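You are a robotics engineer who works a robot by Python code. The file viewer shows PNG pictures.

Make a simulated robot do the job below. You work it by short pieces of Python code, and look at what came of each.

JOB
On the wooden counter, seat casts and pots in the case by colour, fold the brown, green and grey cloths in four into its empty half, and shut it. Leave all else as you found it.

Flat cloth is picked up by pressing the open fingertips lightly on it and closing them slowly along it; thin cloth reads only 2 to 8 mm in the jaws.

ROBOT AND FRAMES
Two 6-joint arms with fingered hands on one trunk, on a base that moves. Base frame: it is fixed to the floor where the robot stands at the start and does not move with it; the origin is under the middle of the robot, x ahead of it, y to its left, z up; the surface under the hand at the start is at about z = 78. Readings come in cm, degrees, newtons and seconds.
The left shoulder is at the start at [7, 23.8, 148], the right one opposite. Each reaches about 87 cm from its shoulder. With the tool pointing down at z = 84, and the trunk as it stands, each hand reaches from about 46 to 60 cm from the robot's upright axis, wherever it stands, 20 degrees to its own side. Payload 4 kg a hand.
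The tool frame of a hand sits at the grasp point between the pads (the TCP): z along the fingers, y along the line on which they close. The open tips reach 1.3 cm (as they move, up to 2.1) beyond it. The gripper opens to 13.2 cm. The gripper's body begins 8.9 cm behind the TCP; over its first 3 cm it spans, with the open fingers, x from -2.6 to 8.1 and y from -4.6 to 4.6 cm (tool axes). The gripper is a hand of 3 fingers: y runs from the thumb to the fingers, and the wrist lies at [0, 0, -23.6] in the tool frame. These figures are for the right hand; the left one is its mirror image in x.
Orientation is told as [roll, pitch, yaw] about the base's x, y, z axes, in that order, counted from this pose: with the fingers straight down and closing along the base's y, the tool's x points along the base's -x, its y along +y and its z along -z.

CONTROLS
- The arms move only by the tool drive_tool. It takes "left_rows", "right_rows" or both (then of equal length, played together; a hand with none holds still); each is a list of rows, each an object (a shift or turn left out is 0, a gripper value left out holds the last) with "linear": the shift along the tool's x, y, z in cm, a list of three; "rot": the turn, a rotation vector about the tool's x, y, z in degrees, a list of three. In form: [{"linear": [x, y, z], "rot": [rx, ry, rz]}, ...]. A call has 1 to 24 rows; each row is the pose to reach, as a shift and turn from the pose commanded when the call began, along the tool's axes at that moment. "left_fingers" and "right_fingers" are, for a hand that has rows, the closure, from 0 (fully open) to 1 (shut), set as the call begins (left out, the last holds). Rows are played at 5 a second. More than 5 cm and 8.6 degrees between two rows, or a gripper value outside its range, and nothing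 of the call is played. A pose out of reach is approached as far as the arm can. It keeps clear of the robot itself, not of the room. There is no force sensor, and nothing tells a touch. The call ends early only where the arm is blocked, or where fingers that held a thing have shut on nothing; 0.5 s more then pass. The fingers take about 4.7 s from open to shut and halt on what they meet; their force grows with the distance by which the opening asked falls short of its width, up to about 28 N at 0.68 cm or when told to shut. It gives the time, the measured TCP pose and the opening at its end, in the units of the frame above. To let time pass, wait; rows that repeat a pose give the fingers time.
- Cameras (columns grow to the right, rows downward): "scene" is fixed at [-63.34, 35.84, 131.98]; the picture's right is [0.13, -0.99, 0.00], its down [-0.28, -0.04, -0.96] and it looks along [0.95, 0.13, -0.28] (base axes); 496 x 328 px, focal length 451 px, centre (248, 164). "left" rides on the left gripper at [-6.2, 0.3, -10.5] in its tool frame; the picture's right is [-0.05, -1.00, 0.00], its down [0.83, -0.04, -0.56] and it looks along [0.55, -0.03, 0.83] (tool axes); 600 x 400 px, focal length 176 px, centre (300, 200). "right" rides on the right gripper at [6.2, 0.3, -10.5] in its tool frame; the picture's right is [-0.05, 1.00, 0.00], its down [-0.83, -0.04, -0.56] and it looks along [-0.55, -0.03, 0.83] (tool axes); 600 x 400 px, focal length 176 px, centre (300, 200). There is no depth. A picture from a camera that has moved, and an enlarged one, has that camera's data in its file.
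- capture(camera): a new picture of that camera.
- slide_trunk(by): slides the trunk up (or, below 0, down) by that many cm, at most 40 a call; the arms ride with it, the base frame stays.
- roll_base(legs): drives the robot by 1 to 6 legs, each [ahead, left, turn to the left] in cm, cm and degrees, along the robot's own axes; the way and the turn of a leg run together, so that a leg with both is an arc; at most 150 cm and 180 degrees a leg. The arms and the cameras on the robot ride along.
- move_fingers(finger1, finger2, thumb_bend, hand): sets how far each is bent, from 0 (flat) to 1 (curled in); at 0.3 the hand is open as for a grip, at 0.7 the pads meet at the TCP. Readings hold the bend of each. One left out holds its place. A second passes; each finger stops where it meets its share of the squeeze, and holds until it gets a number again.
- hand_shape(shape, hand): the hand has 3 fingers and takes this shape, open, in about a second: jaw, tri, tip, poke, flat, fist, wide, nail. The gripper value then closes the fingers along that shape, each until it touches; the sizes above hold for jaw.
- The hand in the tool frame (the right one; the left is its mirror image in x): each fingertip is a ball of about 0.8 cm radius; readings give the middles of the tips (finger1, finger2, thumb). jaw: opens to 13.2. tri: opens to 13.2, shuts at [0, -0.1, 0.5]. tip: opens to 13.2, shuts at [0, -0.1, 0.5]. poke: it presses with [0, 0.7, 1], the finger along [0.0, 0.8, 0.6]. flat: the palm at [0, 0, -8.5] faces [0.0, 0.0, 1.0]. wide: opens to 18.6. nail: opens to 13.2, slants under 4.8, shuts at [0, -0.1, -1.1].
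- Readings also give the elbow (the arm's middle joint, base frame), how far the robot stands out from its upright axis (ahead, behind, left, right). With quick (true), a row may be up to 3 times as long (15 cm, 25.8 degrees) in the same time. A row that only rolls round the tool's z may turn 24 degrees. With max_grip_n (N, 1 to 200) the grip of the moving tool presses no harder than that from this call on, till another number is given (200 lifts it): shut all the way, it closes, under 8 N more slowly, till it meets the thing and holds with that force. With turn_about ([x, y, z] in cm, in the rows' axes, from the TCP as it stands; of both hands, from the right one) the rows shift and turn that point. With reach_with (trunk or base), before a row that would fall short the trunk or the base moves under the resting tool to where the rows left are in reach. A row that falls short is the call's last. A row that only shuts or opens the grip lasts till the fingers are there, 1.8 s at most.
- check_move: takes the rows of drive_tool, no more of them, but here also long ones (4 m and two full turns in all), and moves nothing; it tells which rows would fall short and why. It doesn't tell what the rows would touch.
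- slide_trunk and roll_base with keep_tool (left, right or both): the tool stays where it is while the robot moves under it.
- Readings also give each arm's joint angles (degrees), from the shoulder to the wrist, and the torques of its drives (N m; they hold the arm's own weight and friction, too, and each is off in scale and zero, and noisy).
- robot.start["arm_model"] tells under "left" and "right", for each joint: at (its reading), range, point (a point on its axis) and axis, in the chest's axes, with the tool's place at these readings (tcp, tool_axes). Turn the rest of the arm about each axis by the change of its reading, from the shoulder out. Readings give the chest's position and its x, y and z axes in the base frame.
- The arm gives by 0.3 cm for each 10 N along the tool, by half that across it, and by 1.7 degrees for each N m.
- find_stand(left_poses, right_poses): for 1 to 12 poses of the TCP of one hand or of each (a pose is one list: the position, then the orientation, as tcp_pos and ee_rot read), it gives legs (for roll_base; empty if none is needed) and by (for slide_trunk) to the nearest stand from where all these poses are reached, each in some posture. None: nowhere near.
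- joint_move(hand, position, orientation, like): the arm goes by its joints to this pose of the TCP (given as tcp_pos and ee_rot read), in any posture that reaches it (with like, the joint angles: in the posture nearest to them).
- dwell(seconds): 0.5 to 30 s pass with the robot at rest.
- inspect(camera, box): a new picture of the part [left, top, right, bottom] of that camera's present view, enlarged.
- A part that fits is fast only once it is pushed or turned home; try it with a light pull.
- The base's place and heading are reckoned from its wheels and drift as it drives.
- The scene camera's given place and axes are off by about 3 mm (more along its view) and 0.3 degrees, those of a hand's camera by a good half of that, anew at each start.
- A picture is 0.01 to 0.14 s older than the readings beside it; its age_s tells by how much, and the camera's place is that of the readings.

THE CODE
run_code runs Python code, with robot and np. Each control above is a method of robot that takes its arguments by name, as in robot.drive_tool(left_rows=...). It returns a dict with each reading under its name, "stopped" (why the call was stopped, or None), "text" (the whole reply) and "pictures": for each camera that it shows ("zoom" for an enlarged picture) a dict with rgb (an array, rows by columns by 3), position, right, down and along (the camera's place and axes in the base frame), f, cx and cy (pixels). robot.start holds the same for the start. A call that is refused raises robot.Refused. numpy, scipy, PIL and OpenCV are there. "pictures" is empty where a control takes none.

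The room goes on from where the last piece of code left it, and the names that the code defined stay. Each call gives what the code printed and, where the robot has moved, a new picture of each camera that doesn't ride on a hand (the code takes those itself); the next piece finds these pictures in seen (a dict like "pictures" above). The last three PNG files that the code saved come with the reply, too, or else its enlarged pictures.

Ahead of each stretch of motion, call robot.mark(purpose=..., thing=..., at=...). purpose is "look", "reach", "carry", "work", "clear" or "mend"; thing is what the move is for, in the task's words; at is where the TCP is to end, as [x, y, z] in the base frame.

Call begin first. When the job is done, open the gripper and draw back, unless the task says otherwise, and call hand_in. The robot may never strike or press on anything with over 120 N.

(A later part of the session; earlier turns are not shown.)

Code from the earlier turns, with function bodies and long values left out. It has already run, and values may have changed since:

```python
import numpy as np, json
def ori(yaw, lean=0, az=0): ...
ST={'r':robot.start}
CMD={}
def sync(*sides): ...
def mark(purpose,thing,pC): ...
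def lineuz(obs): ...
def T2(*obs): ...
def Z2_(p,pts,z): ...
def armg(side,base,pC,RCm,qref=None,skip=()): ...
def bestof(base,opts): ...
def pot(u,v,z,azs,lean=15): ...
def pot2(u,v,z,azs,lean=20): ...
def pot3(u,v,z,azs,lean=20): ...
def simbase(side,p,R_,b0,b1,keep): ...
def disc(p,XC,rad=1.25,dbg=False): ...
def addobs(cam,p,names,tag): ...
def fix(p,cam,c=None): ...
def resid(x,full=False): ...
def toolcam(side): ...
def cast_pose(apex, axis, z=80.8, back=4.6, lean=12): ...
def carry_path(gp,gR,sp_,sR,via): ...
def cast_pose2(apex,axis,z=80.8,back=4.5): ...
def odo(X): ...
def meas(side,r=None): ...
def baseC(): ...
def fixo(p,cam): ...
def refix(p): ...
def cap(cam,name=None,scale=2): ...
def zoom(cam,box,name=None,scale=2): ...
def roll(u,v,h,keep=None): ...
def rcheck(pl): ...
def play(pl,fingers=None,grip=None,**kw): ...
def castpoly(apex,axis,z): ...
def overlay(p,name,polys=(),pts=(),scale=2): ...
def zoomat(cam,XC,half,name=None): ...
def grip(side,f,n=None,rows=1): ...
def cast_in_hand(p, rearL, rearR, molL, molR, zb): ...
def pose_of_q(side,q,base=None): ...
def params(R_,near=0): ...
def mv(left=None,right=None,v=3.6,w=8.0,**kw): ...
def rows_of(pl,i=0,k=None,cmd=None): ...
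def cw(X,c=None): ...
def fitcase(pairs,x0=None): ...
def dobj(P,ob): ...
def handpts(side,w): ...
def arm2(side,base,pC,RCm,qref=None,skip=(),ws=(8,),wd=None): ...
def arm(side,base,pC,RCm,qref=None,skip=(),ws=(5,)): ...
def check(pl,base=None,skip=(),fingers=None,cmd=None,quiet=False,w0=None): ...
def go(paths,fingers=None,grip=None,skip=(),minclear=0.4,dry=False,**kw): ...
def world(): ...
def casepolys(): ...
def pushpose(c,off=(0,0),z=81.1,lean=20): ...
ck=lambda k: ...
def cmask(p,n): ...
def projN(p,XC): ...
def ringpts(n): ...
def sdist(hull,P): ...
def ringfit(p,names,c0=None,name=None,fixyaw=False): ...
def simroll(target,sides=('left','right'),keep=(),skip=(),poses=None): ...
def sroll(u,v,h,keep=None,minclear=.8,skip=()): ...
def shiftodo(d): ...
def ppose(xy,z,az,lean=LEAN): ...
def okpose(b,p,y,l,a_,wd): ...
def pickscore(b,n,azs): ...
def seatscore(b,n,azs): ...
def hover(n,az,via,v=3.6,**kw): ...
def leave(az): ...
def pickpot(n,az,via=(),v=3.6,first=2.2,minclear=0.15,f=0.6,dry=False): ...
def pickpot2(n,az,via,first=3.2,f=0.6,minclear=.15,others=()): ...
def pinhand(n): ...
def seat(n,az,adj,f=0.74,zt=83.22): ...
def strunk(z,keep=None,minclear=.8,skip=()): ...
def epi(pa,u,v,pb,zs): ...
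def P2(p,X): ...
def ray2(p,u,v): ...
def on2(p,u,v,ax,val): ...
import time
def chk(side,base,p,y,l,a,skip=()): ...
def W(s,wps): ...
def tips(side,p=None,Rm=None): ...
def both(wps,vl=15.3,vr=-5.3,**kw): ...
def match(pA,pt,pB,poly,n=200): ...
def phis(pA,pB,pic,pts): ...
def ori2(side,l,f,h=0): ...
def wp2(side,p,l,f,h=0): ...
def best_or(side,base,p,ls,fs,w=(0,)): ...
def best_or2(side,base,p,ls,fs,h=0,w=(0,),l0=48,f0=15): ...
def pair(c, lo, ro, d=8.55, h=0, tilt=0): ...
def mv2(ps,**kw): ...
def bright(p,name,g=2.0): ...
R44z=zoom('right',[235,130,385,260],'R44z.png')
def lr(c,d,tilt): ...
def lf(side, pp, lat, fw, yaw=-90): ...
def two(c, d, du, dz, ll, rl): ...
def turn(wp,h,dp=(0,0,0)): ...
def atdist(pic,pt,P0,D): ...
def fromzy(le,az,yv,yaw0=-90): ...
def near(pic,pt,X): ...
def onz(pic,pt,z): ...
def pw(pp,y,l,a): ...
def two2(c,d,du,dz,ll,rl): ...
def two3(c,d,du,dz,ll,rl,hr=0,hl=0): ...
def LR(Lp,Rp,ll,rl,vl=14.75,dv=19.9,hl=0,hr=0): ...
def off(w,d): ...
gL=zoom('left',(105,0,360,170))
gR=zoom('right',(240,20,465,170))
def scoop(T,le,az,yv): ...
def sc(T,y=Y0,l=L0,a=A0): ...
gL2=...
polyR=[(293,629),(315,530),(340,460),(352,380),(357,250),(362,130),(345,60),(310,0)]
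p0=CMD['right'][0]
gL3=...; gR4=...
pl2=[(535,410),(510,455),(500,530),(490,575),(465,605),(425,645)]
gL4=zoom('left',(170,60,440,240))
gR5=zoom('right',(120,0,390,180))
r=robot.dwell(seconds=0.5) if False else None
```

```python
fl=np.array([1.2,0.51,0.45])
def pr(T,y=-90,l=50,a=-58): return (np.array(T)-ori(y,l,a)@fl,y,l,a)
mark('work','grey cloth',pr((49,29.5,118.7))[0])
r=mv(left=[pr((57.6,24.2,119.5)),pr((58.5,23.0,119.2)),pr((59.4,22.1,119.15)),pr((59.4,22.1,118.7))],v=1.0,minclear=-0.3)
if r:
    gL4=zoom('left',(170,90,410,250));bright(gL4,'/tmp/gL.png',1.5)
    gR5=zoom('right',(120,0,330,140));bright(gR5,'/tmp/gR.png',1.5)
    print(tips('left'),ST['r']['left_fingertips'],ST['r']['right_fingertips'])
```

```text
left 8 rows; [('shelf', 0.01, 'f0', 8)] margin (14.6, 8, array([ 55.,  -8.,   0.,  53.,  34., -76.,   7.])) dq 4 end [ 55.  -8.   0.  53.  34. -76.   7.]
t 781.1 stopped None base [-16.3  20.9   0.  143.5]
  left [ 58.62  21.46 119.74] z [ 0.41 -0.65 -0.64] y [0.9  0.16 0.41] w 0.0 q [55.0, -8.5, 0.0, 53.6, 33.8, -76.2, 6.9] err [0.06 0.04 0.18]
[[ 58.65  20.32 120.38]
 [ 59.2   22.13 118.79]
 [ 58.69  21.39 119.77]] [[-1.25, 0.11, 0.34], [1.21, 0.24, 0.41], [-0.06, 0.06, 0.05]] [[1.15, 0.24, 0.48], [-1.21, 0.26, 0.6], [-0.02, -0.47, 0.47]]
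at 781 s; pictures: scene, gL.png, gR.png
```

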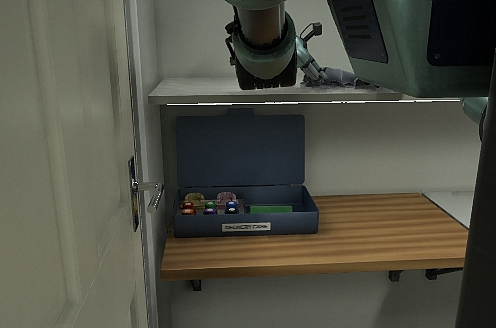

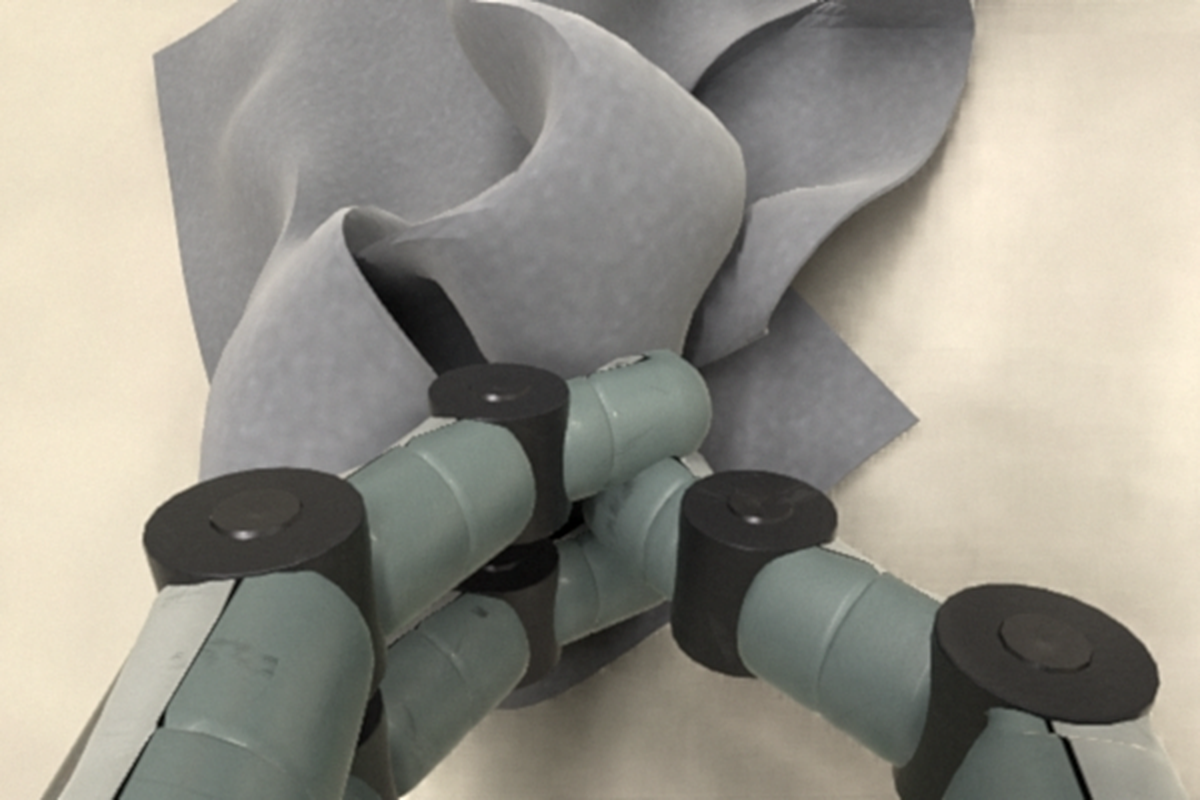

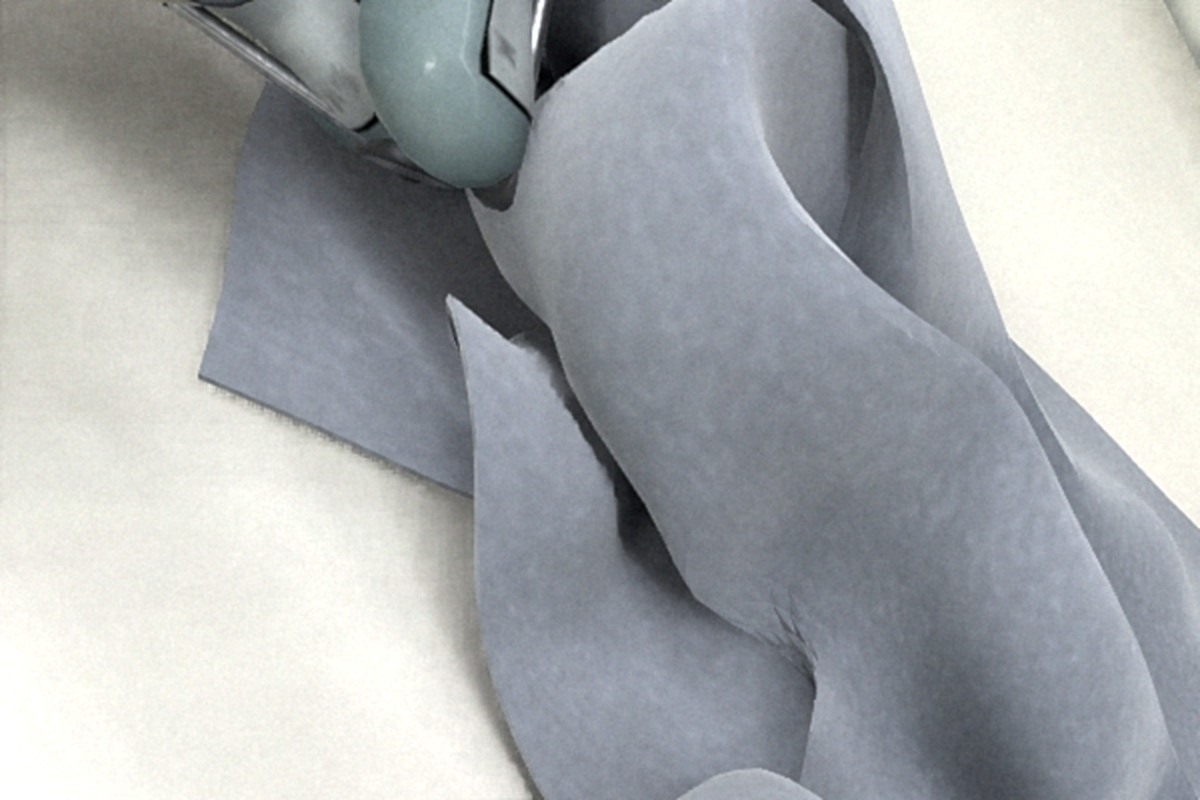

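```python
r=mv(left=[pr((57.3,24,118.65)),pr((53.8,26.8,118.65),-92,50,-60)],right=[((56,8.5,120.7),-110,61,21),((52.5,8.8,120.8),-102,62,29)],v=1.2,minclear=-0.3)
if r:
    gL4=zoom('left',(150,40,450,240));bright(gL4,'/tmp/gL.png',1.5)
    gR5=zoom('right',(100,0,430,220));bright(gR5,'/tmp/gR.png',1.5)
    print(tips('left'),ST['r']['left_fingertips'],ST['r']['right_fingertips'])
```

```text
left 8 rows; [('shelf', -0.04, 'f0', 3), ('led', 1.95, 'th0', 8)] margin (14.8, 1, array([ 54.,  -8.,   0.,  54.,  34., -76.,   7.])) dq 4 end [ 44.  -4.   0.  74.  38. -87.   9.]
right 8 rows; [('navy', 0.62, 'f1', 1), ('shelf', 0.76, 'th0', 1)] margin (9.8, 1, array([ 31.,  -8.,   0.,  91.,  10., -63.,  24.])) dq 4 end [ 25.  -3.   0. 100.  24. -69.  16.]
t 783.2 stopped None base [-16.4  20.9   0.  143.5]
  left [ 52.99  26.06 119.64] z [ 0.39 -0.66 -0.64] y [0.9  0.13 0.41] w 0.0 q [43.5, -3.9, 0.0, 75.3, 37.9, -87.5, 9.3] err [ 0.05 -0.09  0.13]
  right [ 52.49   8.83 120.81] z [ 0.77  0.43 -0.47] y [ 0.63 -0.4   0.67] w 0.0 q [25.2, -3.2, 0.0, 100.9, 24.0, -69.7, 15.5] err [-0.01  0.03  0.01]
[[ 53.23  24.97 120.29]
 [ 54.09  26.64 118.78]
 [ 52.88  25.89 119.44]] [[-1.18, 0.34, 0.4], [1.19, 0.72, 0.6], [-0.02, -0.2, 0.2]] [[1.15, 0.24, 0.48], [-1.21, 0.26, 0.6], [-0.02, -0.47, 0.47]]
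at 783 s; pictures: scene, gL.png, gR.png
```

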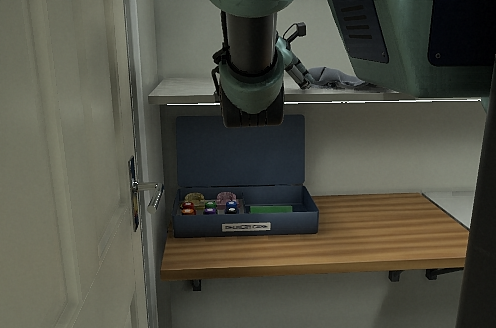

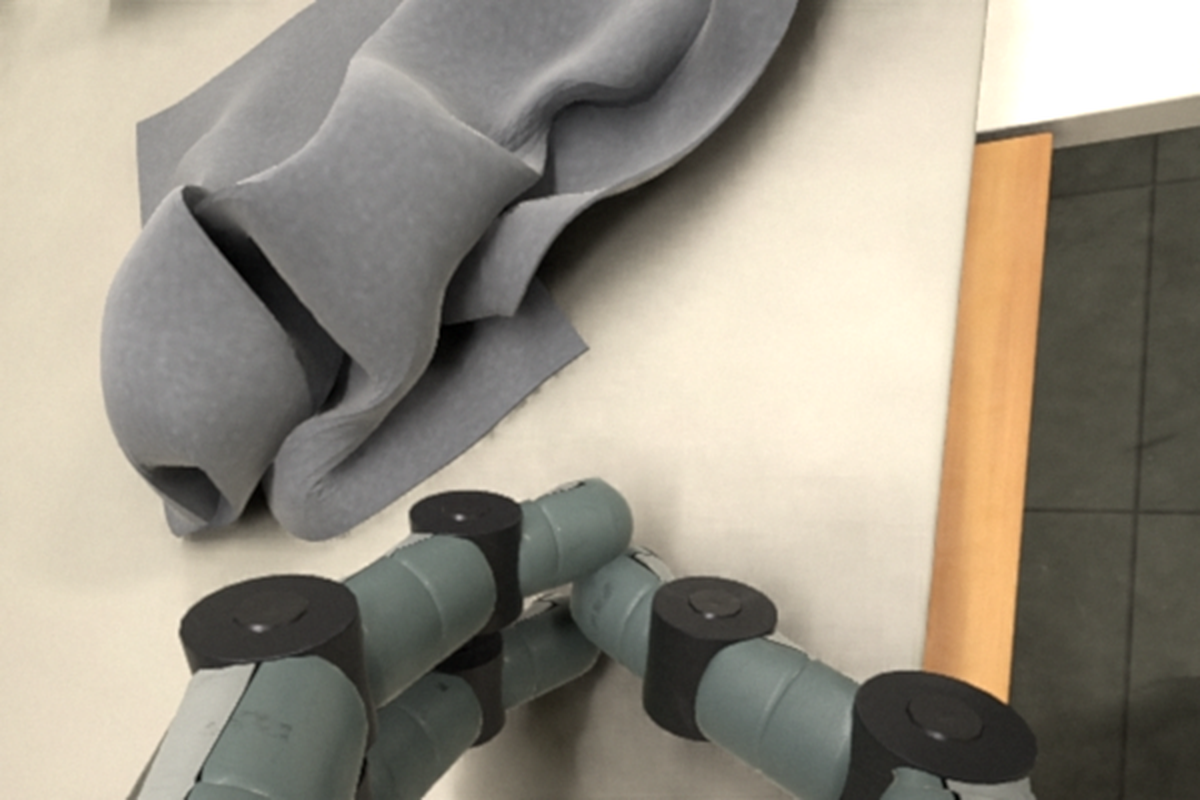

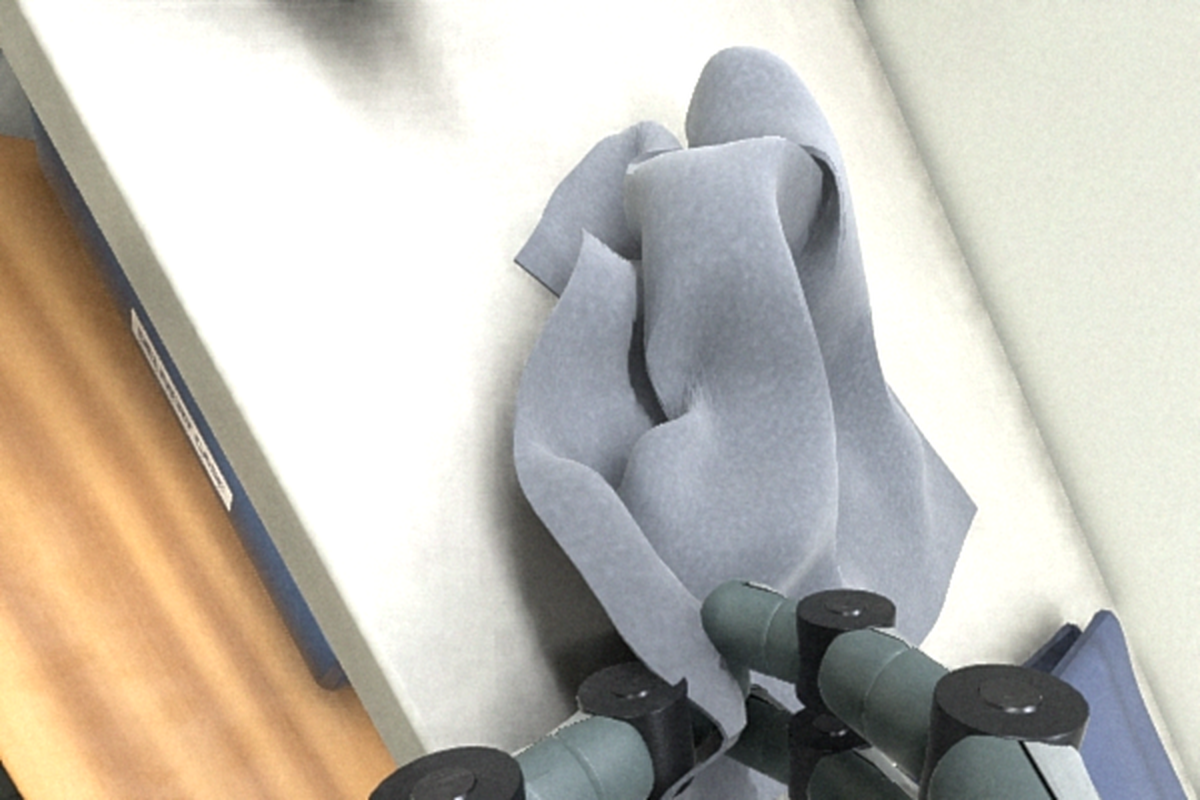

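```python
print('c2',on2(gL4,588,348,2,118.05).round(2),T2((gL4,588,348),(gR5,514,261)),'kink',T2((gL4,515,315),(gR5,583,231)))
mark('mend','grey cloth',pr((49,28,119.15))[0])
r=mv(left=[pr((55.5,25,120.6)),pr((59.3,21.9,121.0)),pr((60.0,21.3,120.2)),pr((60.0,21.3,119.15)),pr((59.0,21.5,119.12)),pr((56.5,22.3,119.12))],v=[2.2,2.2,1.2,0.8,0.6,0.7],minclear=-0.3)
if r:
    gL4=zoom('left',(150,40,450,240));bright(gL4,'/tmp/gL.png',1.5)
    gR5=zoom('right',(100,0,430,220));bright(gR5,'/tmp/gR.png',1.5)
    print(tips('left'),ST['r']['left_fingertips'],ST['r']['right_fingertips'])
```

```text
c2 [ 55.04  20.33 118.05] (array([ 55.29,  20.14, 117.9 ]), [0.16, 0.16]) kink (array([ 56.53,  20.02, 119.11]), [0.21, 0.21])
left 13 rows; [('shelf', 0.34, 'f0', 1), ('led', 2.34, 'th0', 1)] margin (13.9, 9, array([ 54.,  -9.,   0.,  56.,  33., -77.,   8.])) dq 8 end [ 49.  -9.   0.  65.  32. -81.  10.]
t 786.3 stopped None base [-16.3  20.9   0.  143.5]
  left [ 55.71  21.61 119.97] z [ 0.41 -0.65 -0.64] y [0.9  0.16 0.41] w 0.0 q [48.5, -9.3, 0.0, 66.2, 32.0, -81.7, 10.3] err [ 0.04 -0.01 -0.01]
[[ 55.86  20.4  120.58]
 [ 56.36  22.28 119.09]
 [ 55.83  21.57 119.9 ]] [[-1.27, 0.19, 0.46], [1.18, 0.34, 0.39], [0.04, 0.08, 0.12]] [[1.15, 0.24, 0.48], [-1.21, 0.26, 0.6], [-0.02, -0.47, 0.47]]
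at 788 s; pictures: scene, gL.png, gR.png
```

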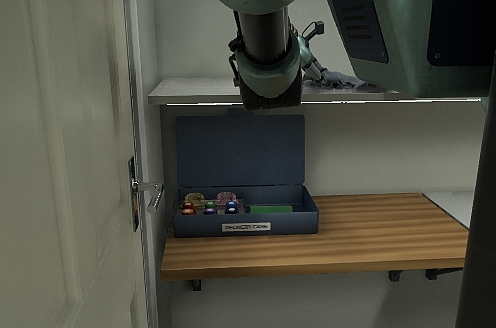

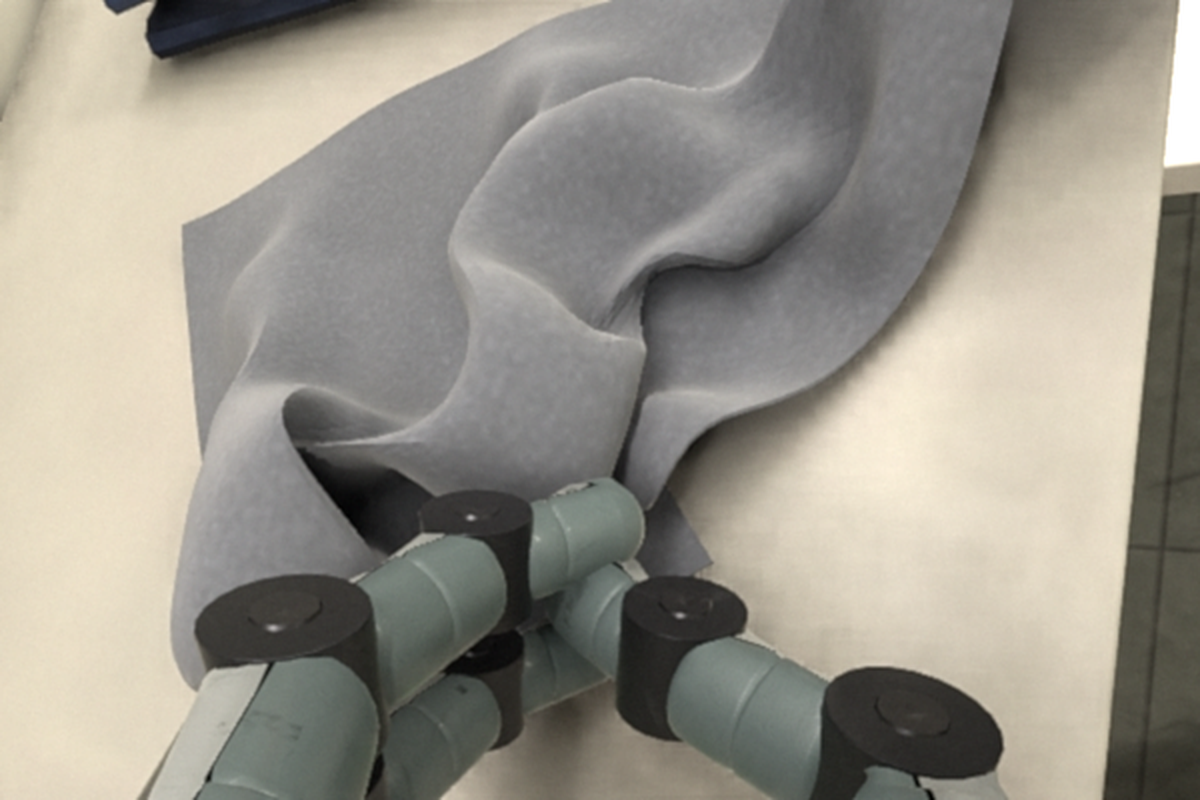

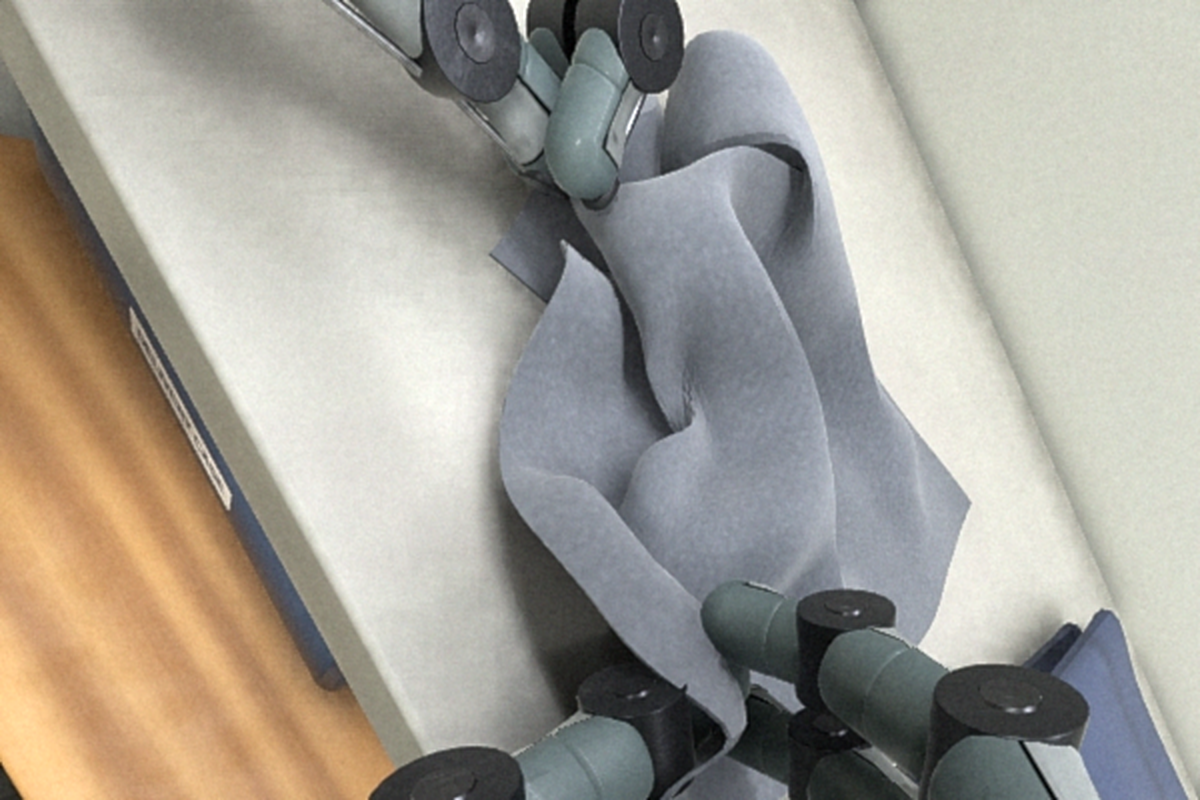

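```python
print('c2',T2((gL4,712,565),(gR5,489,254)),'kink',T2((gL4,650,508),(gR5,564,240)))
mark('work','grey cloth',(48,6.2,126))
r=mv(left=[pr((56.9,22.0,119.05)),pr((56.95,21.95,118.72))],v=0.5,minclear=-0.3)
if r:
    print(tips('left'))
    r=mv(right=[((50.5,7.8,123),-99,61,32),((48.1,6.6,125.8),-96,60,35)],v=1.4)
if r:
    gL4=zoom('left',(150,0,480,220));bright(gL4,'/tmp/gL.png',1.5)
    gR5=zoom('right',(130,20,460,240));bright(gR5,'/tmp/gR.png',1.5)
    print(tips('left'),ST['r']['left_fingertips'],ST['r']['right_fingertips'])
```

```text
c2 (array([ 54.67,  20.24, 117.95]), [0.18, 0.18]) kink (array([ 55.67,  19.62, 119.24]), [0.22, 0.22])
left 3 rows; [('shelf', 0.03, 'f0', 3)] margin (13.7, 2, array([ 49.,  -9.,   0.,  64.,  32., -80.,   9.])) dq 2 end [ 49.  -9.   0.  63.  32. -80.   9.]
t 788.8 stopped None base [-16.4  20.9   0.  143.5]
  left [ 56.12  21.23 119.76] z [ 0.41 -0.65 -0.64] y [0.9  0.16 0.41] w 0.0 q [49.3, -9.6, 0.0, 64.0, 31.9, -80.4, 9.8] err [ 0.01 -0.04  0.18]
[[ 56.07  20.07 120.31]
 [ 56.54  21.95 118.85]
 [ 56.34  21.27 119.86]]
right 7 rows; [('shelf', 1.45, 'th0', 1), ('navy', 1.46, 'f1', 1)] margin (16.1, 1, array([ 25.,  -3.,   0., 101.,  25., -70.,  16.])) dq 4 end [ 27.   5.   0. 110.  35. -82.  19.]
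t 791.3 stopped None base [-16.4  20.9   0.  143.5]
  right [ 48.09   6.63 125.86] z [ 0.71  0.5  -0.5 ] y [ 0.68 -0.32  0.66] w 0.0 q [27.2, 5.4, 0.0, 110.5, 34.9, -82.5, 19.5] err [-0.01  0.03  0.06]
[[ 56.09  20.05 120.31]
 [ 56.55  21.93 118.85]
 [ 56.36  21.24 119.86]] [[-1.22, -0.01, 0.38], [1.2, 0.12, 0.28], [0.0, 0.24, 0.0]] [[1.15, 0.24, 0.48], [-1.21, 0.26, 0.6], [-0.02, -0.47, 0.47]]
at 793 s; pictures: scene, gL.png, gR.png
```

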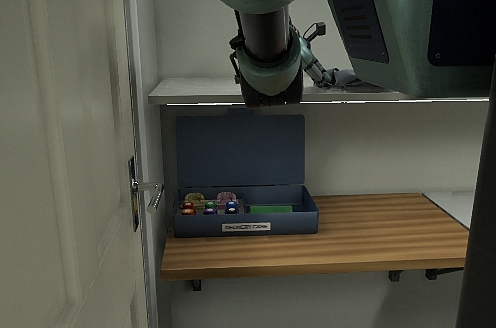

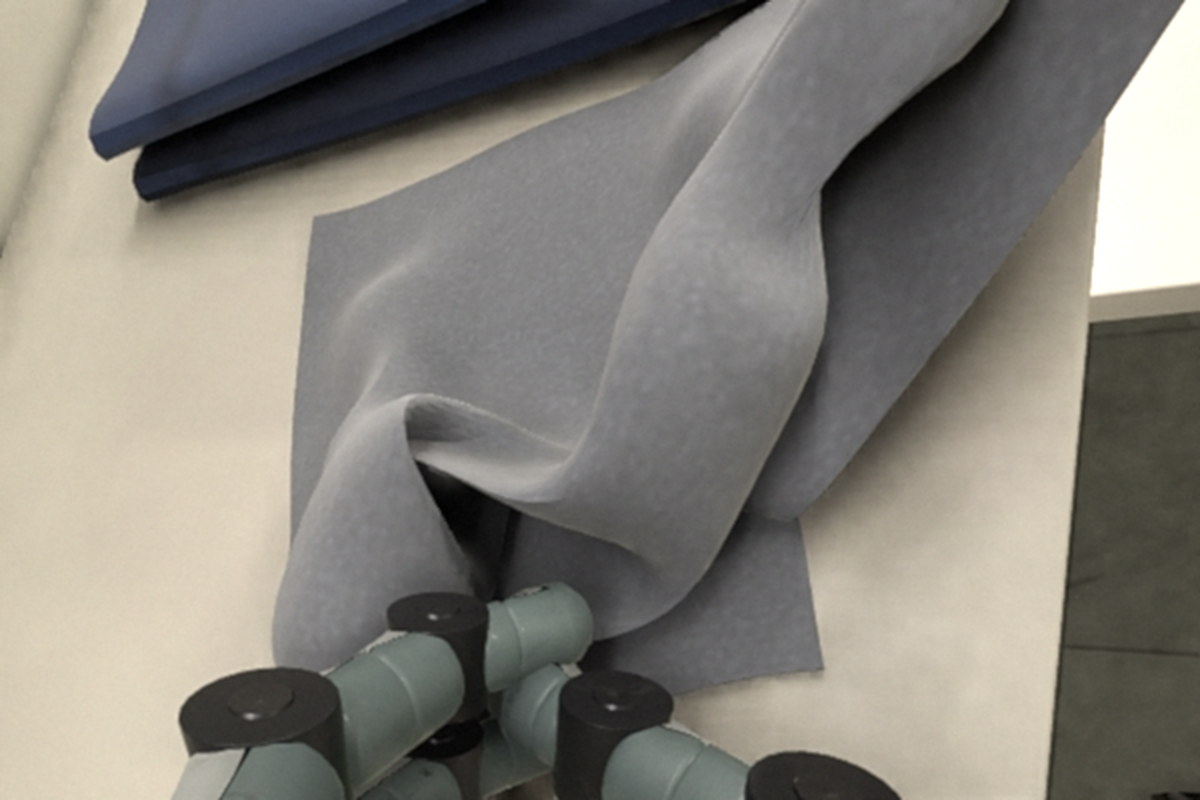

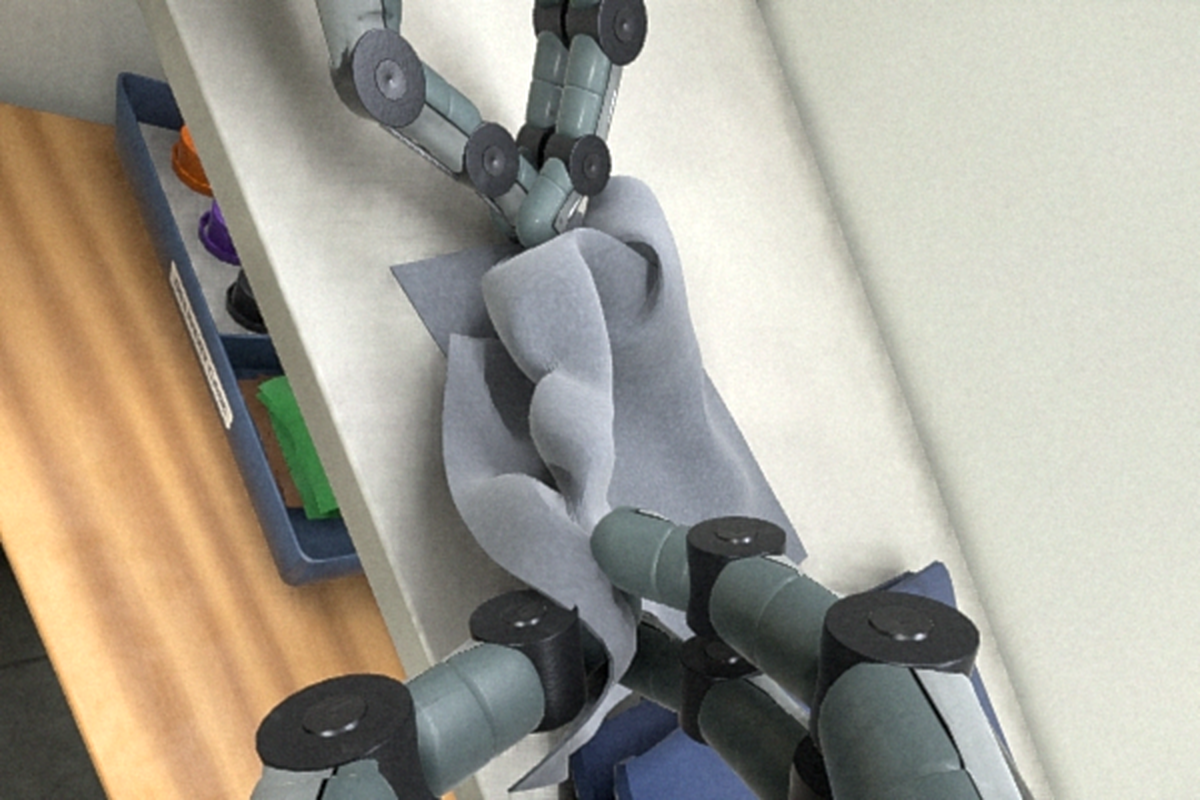

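```python
print('c2',T2((gL4,823,670),(gR5,390,266)),'kink',T2((gL4,800,520),(gR5,450,335)))
for p in [(800,520),(760,676),(690,692)]: print(p,on2(gL4,*p,2,118.0).round(2))
for p in [(447,355),(470,251),(515,244)]: print(p,on2(gR5,*p,2,118.0).round(2))
pe=[(450,335),(443,420),(452,500),(490,555),(575,610)]
for p in [(830,487),(930,355),(1030,222),(1105,122),(1180,10)]: print(p,match(gL4,p,gR5,pe))
print('back',T2((gL4,313,216),(gR5,806,558)))
z1=zoom('left',(290,100,410,180));bright(z1,'/tmp/z1.png',2.0)
z2=zoom('right',(220,70,325,140));bright(z2,'/tmp/z2.png',1.8)
z3=zoom('scene',(295,55,365,101));bright(z3,'/tmp/z3.png',2.0)
```

```text
c2 (array([ 51.68,  19.83, 118.1 ]), [0.19, 0.19]) kink (array([ 52.43,  17.18, 118.7 ]), [0.17, 0.17])
(800, 520) [ 52.35  16.92 118.  ]
(760, 676) [ 52.61  20.14 118.  ]
(690, 692) [ 53.88  20.61 118.  ]
(447, 355) [ 52.75  16.91 118.  ]
(470, 251) [ 55.34  20.83 118.  ]
(515, 244) [ 57.58  21.42 118.  ]
(830, 487) (array([ 51.99,  16.83, 119.24]), 0.19, (np.float64(450.0), np.float64(335.0)))
(930, 355) (array([ 50.77,  15.72, 120.86]), 0.13, (np.float64(450.0), np.float64(335.0)))
(1030, 222) (array([ 49.89,  14.92, 122.05]), 0.09, (np.float64(450.0), np.float64(335.0)))
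(1105, 122) (array([ 49.36,  14.44, 122.75]), 0.06, (np.float64(450.0), np.float64(335.0)))
(1180, 10) (array([ 48.94,  14.  , 123.38]), 0.0, (np.float64(450.0), np.float64(335.0)))
back (array([ 68.21,   6.71, 118.26]), [0.11, 0.11])
at 797 s; pictures: z1.png, z2.png, z3.png
```

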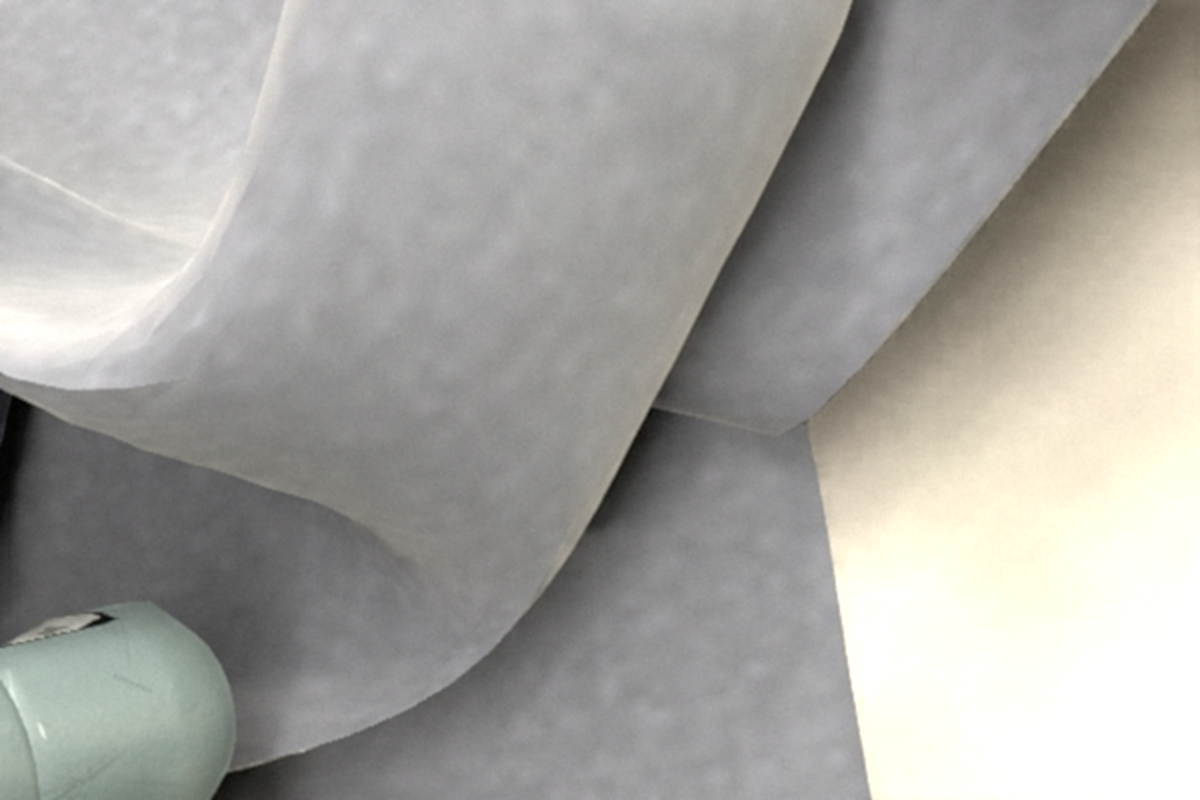

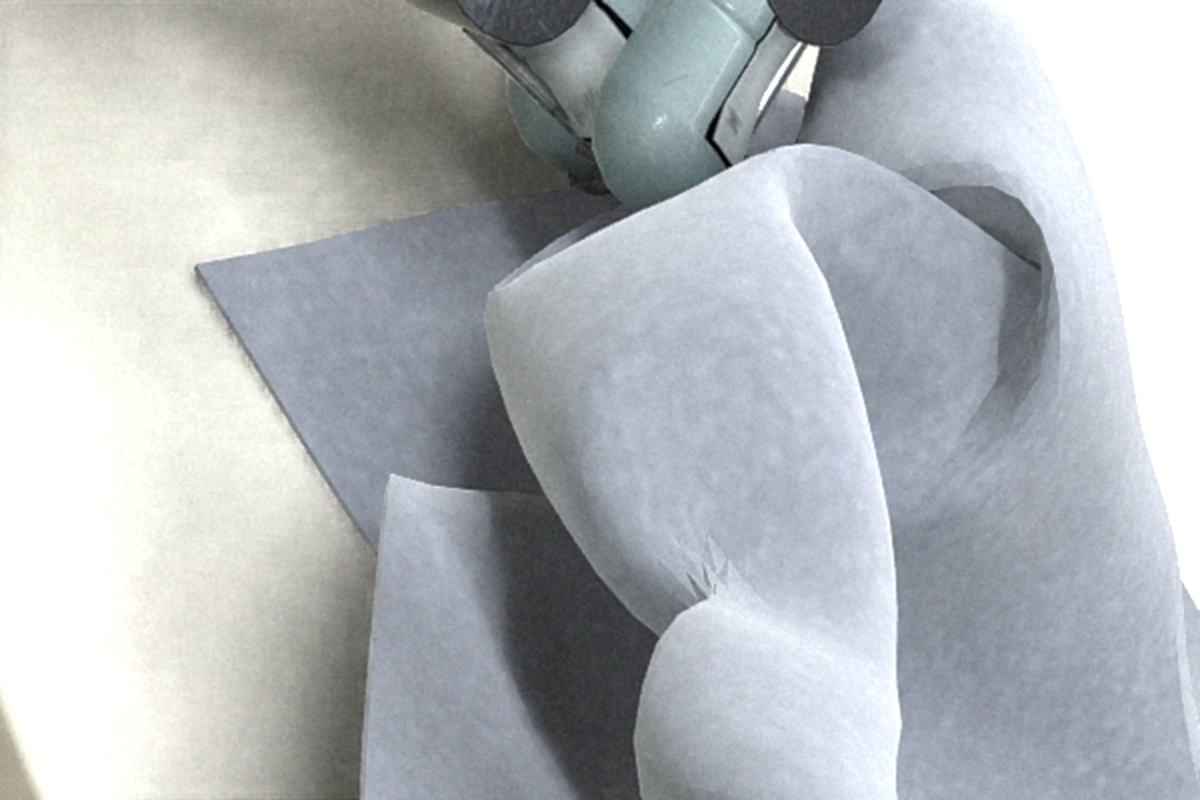

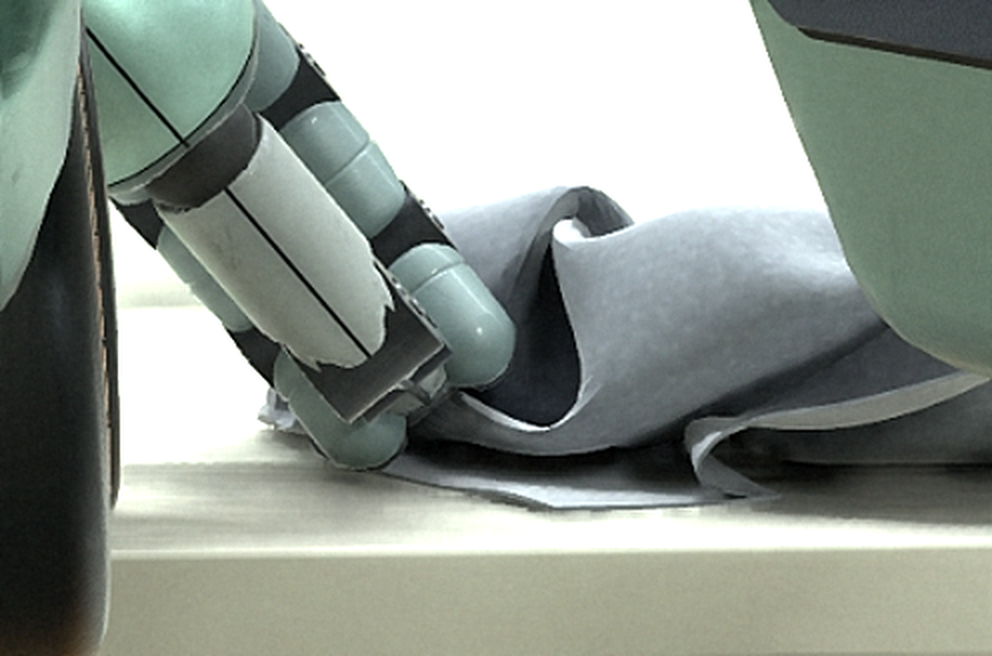

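```python
mark('reach','grey cloth',(45.5,17,118))
r=mv(left=[((55.6,22.6,121.6),-90,51,-57),((49,27.5,122.3),-90,58,-52),((43,30.5,120.5),-90,66,-45)],right=[((48.0,6.55,125.8),-96,60,36),((45.6,5.9,125.6),-94,60,42),((42.8,5.2,125.3),-92,59,48)],fingers={'left':1-0.0/13.2},v=[2.0,2.2,2.2],minclear=-0.1)
if r:
    gL4=zoom('left',(180,0,450,180));bright(gL4,'/tmp/gL.png',1.5)
    gR5=zoom('right',(160,40,460,240));bright(gR5,'/tmp/gR.png',1.5)
    z3=zoom('scene',(295,50,385,110));bright(z3,'/tmp/z3.png',2.0)
```

```text
left 10 rows; [('shelf', 0.47, 'f0', 1)] margin (14.0, 1, array([ 49.,  -9.,   0.,  64.,  32., -81.,  10.])) dq 8 end [ 14.   3.   0. 114.  45. -74.  11.]
right 10 rows; [] margin (28.2, 1, array([ 27.,   5.,   0., 110.,  35., -82.,  19.])) dq 4 end [ 24.  18.   0. 113.  56. -84.  24.]
t 800.5 stopped None base [-16.5  20.9   0.  143.5]
  left [ 42.9   30.44 120.48] z [ 0.64 -0.65 -0.41] y [0.7  0.29 0.65] w 0.03 q [13.7, 2.8, 0.0, 114.4, 44.2, -74.4, 10.5] err [-0.1  -0.06 -0.02]
  right [ 42.77   5.2  125.29] z [ 0.57  0.64 -0.52] y [ 0.79 -0.26  0.55] w 0.0 q [23.8, 18.3, 0.0, 113.7, 56.0, -84.3, 24.6] err [-0.03  0.   -0.01]
at 800 s; pictures: scene, gL.png, gR.png, z3.png
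```

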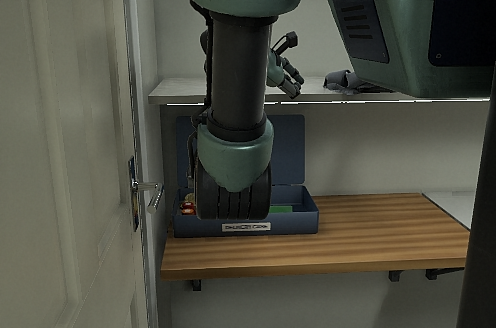

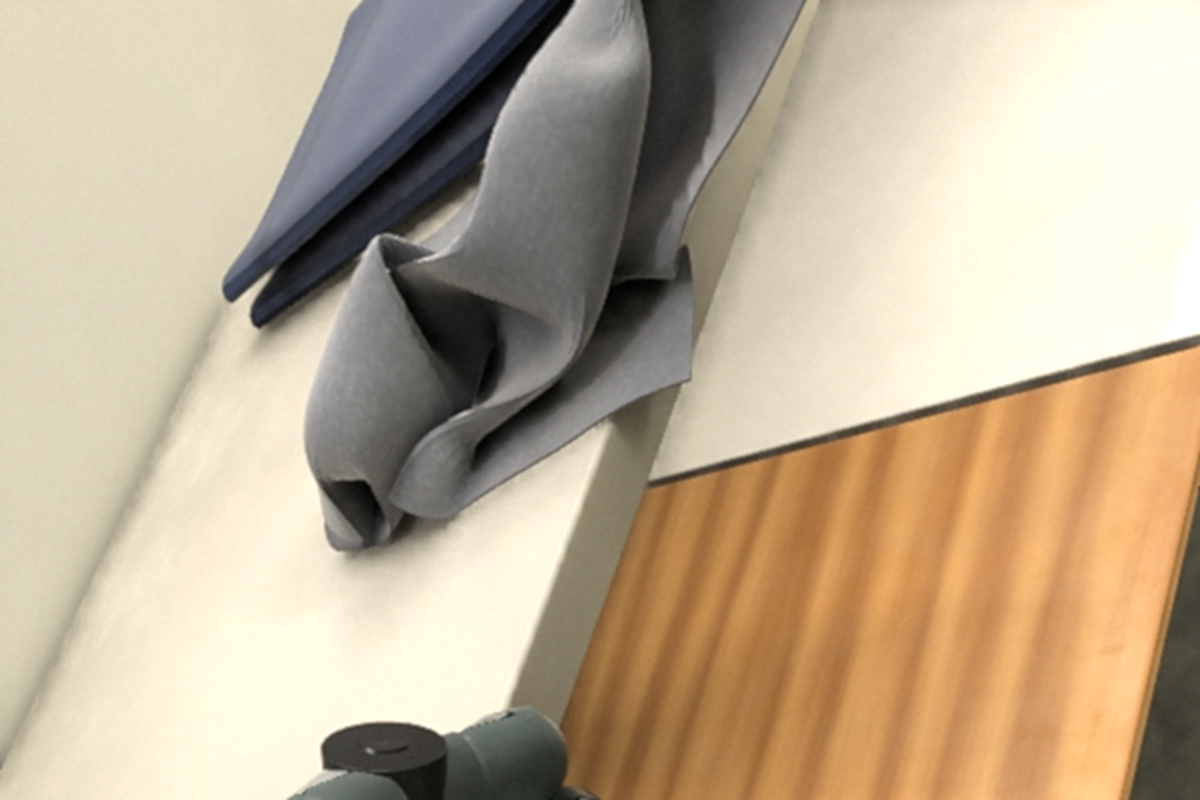

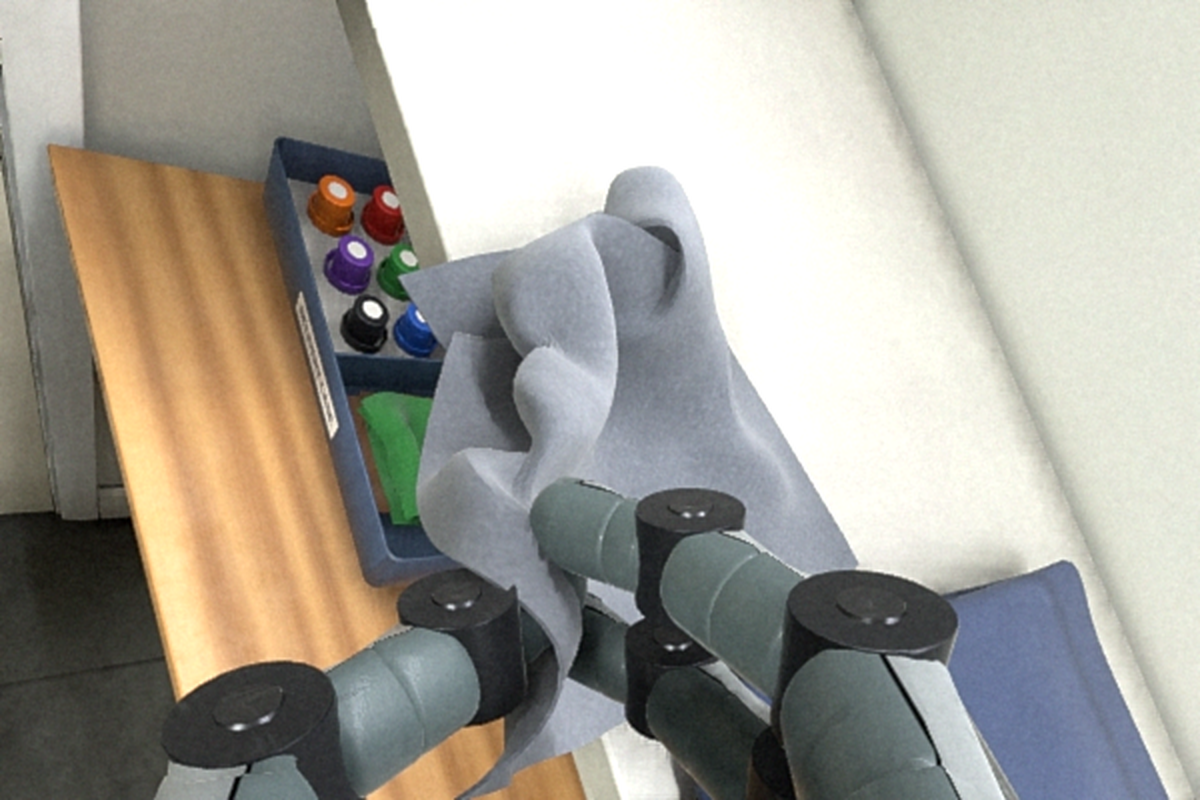

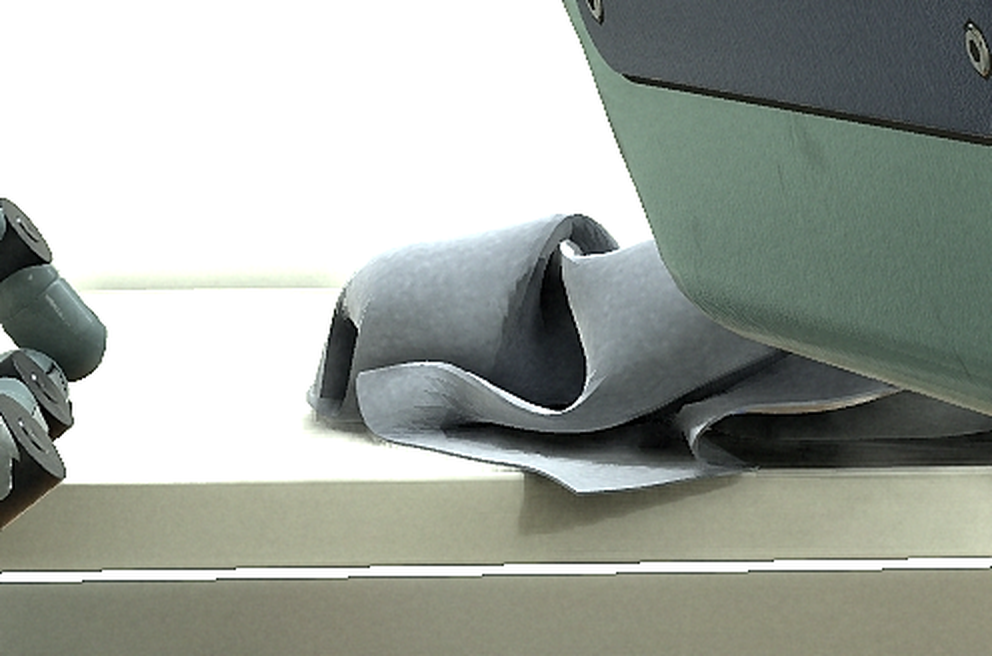

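```python
print('c2',T2((gL4,690,380),(gR5,399,277)),T2((gL4,690,380),(gR5,399,277),(z3,577,492)))
print('kink',T2((gL4,675,277),(gR5,455,332)),'low bend',T2((gL4,687,247),(z3,757,468)))
print('side',[on2(gL4,*p,2,118.02).round(2) for p in [(650,395),(610,420),(530,470),(455,515)]])
print('nose',T2((gL4,565,368),(z3,560,425)),T2((gL4,565,368),(gR5,495,275)), T2((gL4,600,310),(z3,630,412)))
print('edge',[on2(gL4,*p,2,117.9).round(2) for p in [(610,425),(513,700)]],[on2(gR5,*p,2,117.9).round(2) for p in [(447,260),(370,5)]])
print('back',on2(gR5,858,565,2,118.1))
for bv in (11,13,15,17):
    b=(-16.4,bv,0,143.5)
    print(bv,[chk('left',b,*x)[1] for x in [((46,16.5,118),-90,68,-40),((46,16.5,118),-90,70,-50),((46,16.5,118),-90,70,-60),((44,20,118.5),-90,68,-45)]],[chk('right',b,*x)[1] for x in [((40.5,4.5,125),-92,59,48),((37,0,122),-90,55,55)]])
```

```text
c2 (array([ 46.23,  18.08, 117.69]), [0.17, 0.17]) (array([ 46.22,  18.08, 117.74]), [0.19, 0.15, 0.06])
kink (array([ 47.05,  15.63, 118.51]), [0.17, 0.17]) low bend (array([ 47.42,  13.91, 118.02]), [0.08, 0.08])
side [array([ 46.74,  18.66, 118.02]), array([ 47.78,  19.02, 118.02]), array([ 50.09,  19.83, 118.02]), array([ 52.65,  20.64, 118.02])]
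nose (array([ 49.25,  17.62, 118.77]), [0.04, 0.04]) (array([ 49.18,  17.75, 118.81]), [0.02, 0.02]) (array([ 48.44,  16.42, 119.06]), [0.12, 0.12])
edge [array([ 47.86,  19.03, 117.9 ]), array([ 47.65,  26.49, 117.9 ])] [array([ 48.23,  18.92, 117.9 ]), array([ 48.42,  29.1 , 117.9 ])]
back [ 63.81   6.27 118.1 ]
11 [-0.6, 13.9, 24.3, 21.8] [5.7, 22.0]
13 [-9.5, 6.0, 17.4, 12.3] [17.8, 23.5]
15 [-18.2, -1.9, 10.4, 2.8] [24.4, 24.2]
17 [-26.5, -9.7, 3.6, -6.5] [24.7, 25.1]
at 800 s; pictures: none, as the robot has not moved
```

```python
r=sroll(-16.4,12.8,0,keep='right')
if r:
    time.sleep(0.5)
    print(baseC(),meas('right')[0],meas('left')[0])
    pr_=meas('right')[0]
    r=mv(left=[((42.0,21.3,118.3),-128,70,-52)],right=[((40.8,4.7,125.1),-92,59,49)],fingers={'left':1-2.0/13.2},v=0.9,w=7)
if r:
    gL4=zoom('left',(210,80,420,220));bright(gL4,'/tmp/gL.png',1.6)
    gR5=zoom('right',(190,60,370,180));bright(gR5,'/tmp/gR.png',1.5)
    z3=zoom('scene',(295,55,385,115));bright(z3,'/tmp/z3.png',2.0)
    print(tips('left'),ST['r']['left_fingertips'])
```

```text
base move left [('shelf', 3.66, 'f0', np.float64(1.0)), ('led', 5.32, 'f0', np.float64(0.92)), ('lwall', 10.25, 'elbow', np.float64(0.0))] margin 24.2 end [ 43.06  22.41 120.5 ]
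base move right [('navy', 6.98, 'f0', np.float64(0.0)), ('shelf', 7.17, 'f0', np.float64(0.0)), ('led', 9.16, 'f0', np.float64(0.0))] margin 14.6 end [ 42.8   5.2 125.3]
t 803.4 stopped None base [-16.4  13.   -0.  143.5]
  left [ 42.98  22.51 120.49] z [ 0.64 -0.65 -0.41] y [0.71 0.29 0.65] w 0.0 q [13.8, 2.7, 0.0, 114.4, 44.1, -74.5, 10.5] err [0. 0. 0.]
  right [ 42.77   5.43 125.32] z [ 0.57  0.64 -0.52] y [ 0.79 -0.26  0.55] w 0.0 q [24.5, -3.1, 0.0, 115.2, 36.7, -92.2, 19.9] err [0. 0. 0.]
(np.float64(-16.38271244821508), np.float64(13.004788194333337), np.float64(-0.002317906333571429), np.float64(143.5)) [ 42.77   5.43 125.32] [ 42.98  22.51 120.49]
left 6 rows; [] margin (24.1, 1, array([ 14.,   3.,   0., 114.,  45., -74.,   8.])) dq 10 end [ 11.   5.   0. 109.  56. -70. -31.]
right 6 rows; [] margin (14.7, 1, array([ 24.,  -3.,   0., 115.,  37., -92.,  20.])) dq 2 end [ 22.  -1.   0. 119.  40. -92.  22.]
t 805.7 stopped None base [-16.4  13.   -0.  143.5]
  left [ 41.95  21.2  118.29] z [ 0.58 -0.74 -0.34] y [ 0.39 -0.11  0.91] w 2.17 q [11.1, 4.4, 0.0, 110.1, 55.0, -69.9, -30.3] err [-0.05 -0.1  -0.01]
  right [ 40.72   4.68 125.12] z [ 0.56  0.65 -0.51] y [ 0.8  -0.26  0.54] w 0.0 q [21.6, -0.3, 0.0, 119.2, 40.3, -92.3, 22.2] err [-0.08 -0.02  0.02]
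[[ 42.09  19.89 120.  ]
 [ 43.73  21.39 119.46]
 [ 41.36  21.13 116.37]] [[-1.16, 1.76, 0.47], [1.13, 1.75, 0.5], [-0.03, -1.98, 0.36]]
at 806 s; pictures: scene, gL.png, gR.png, z3.png
```

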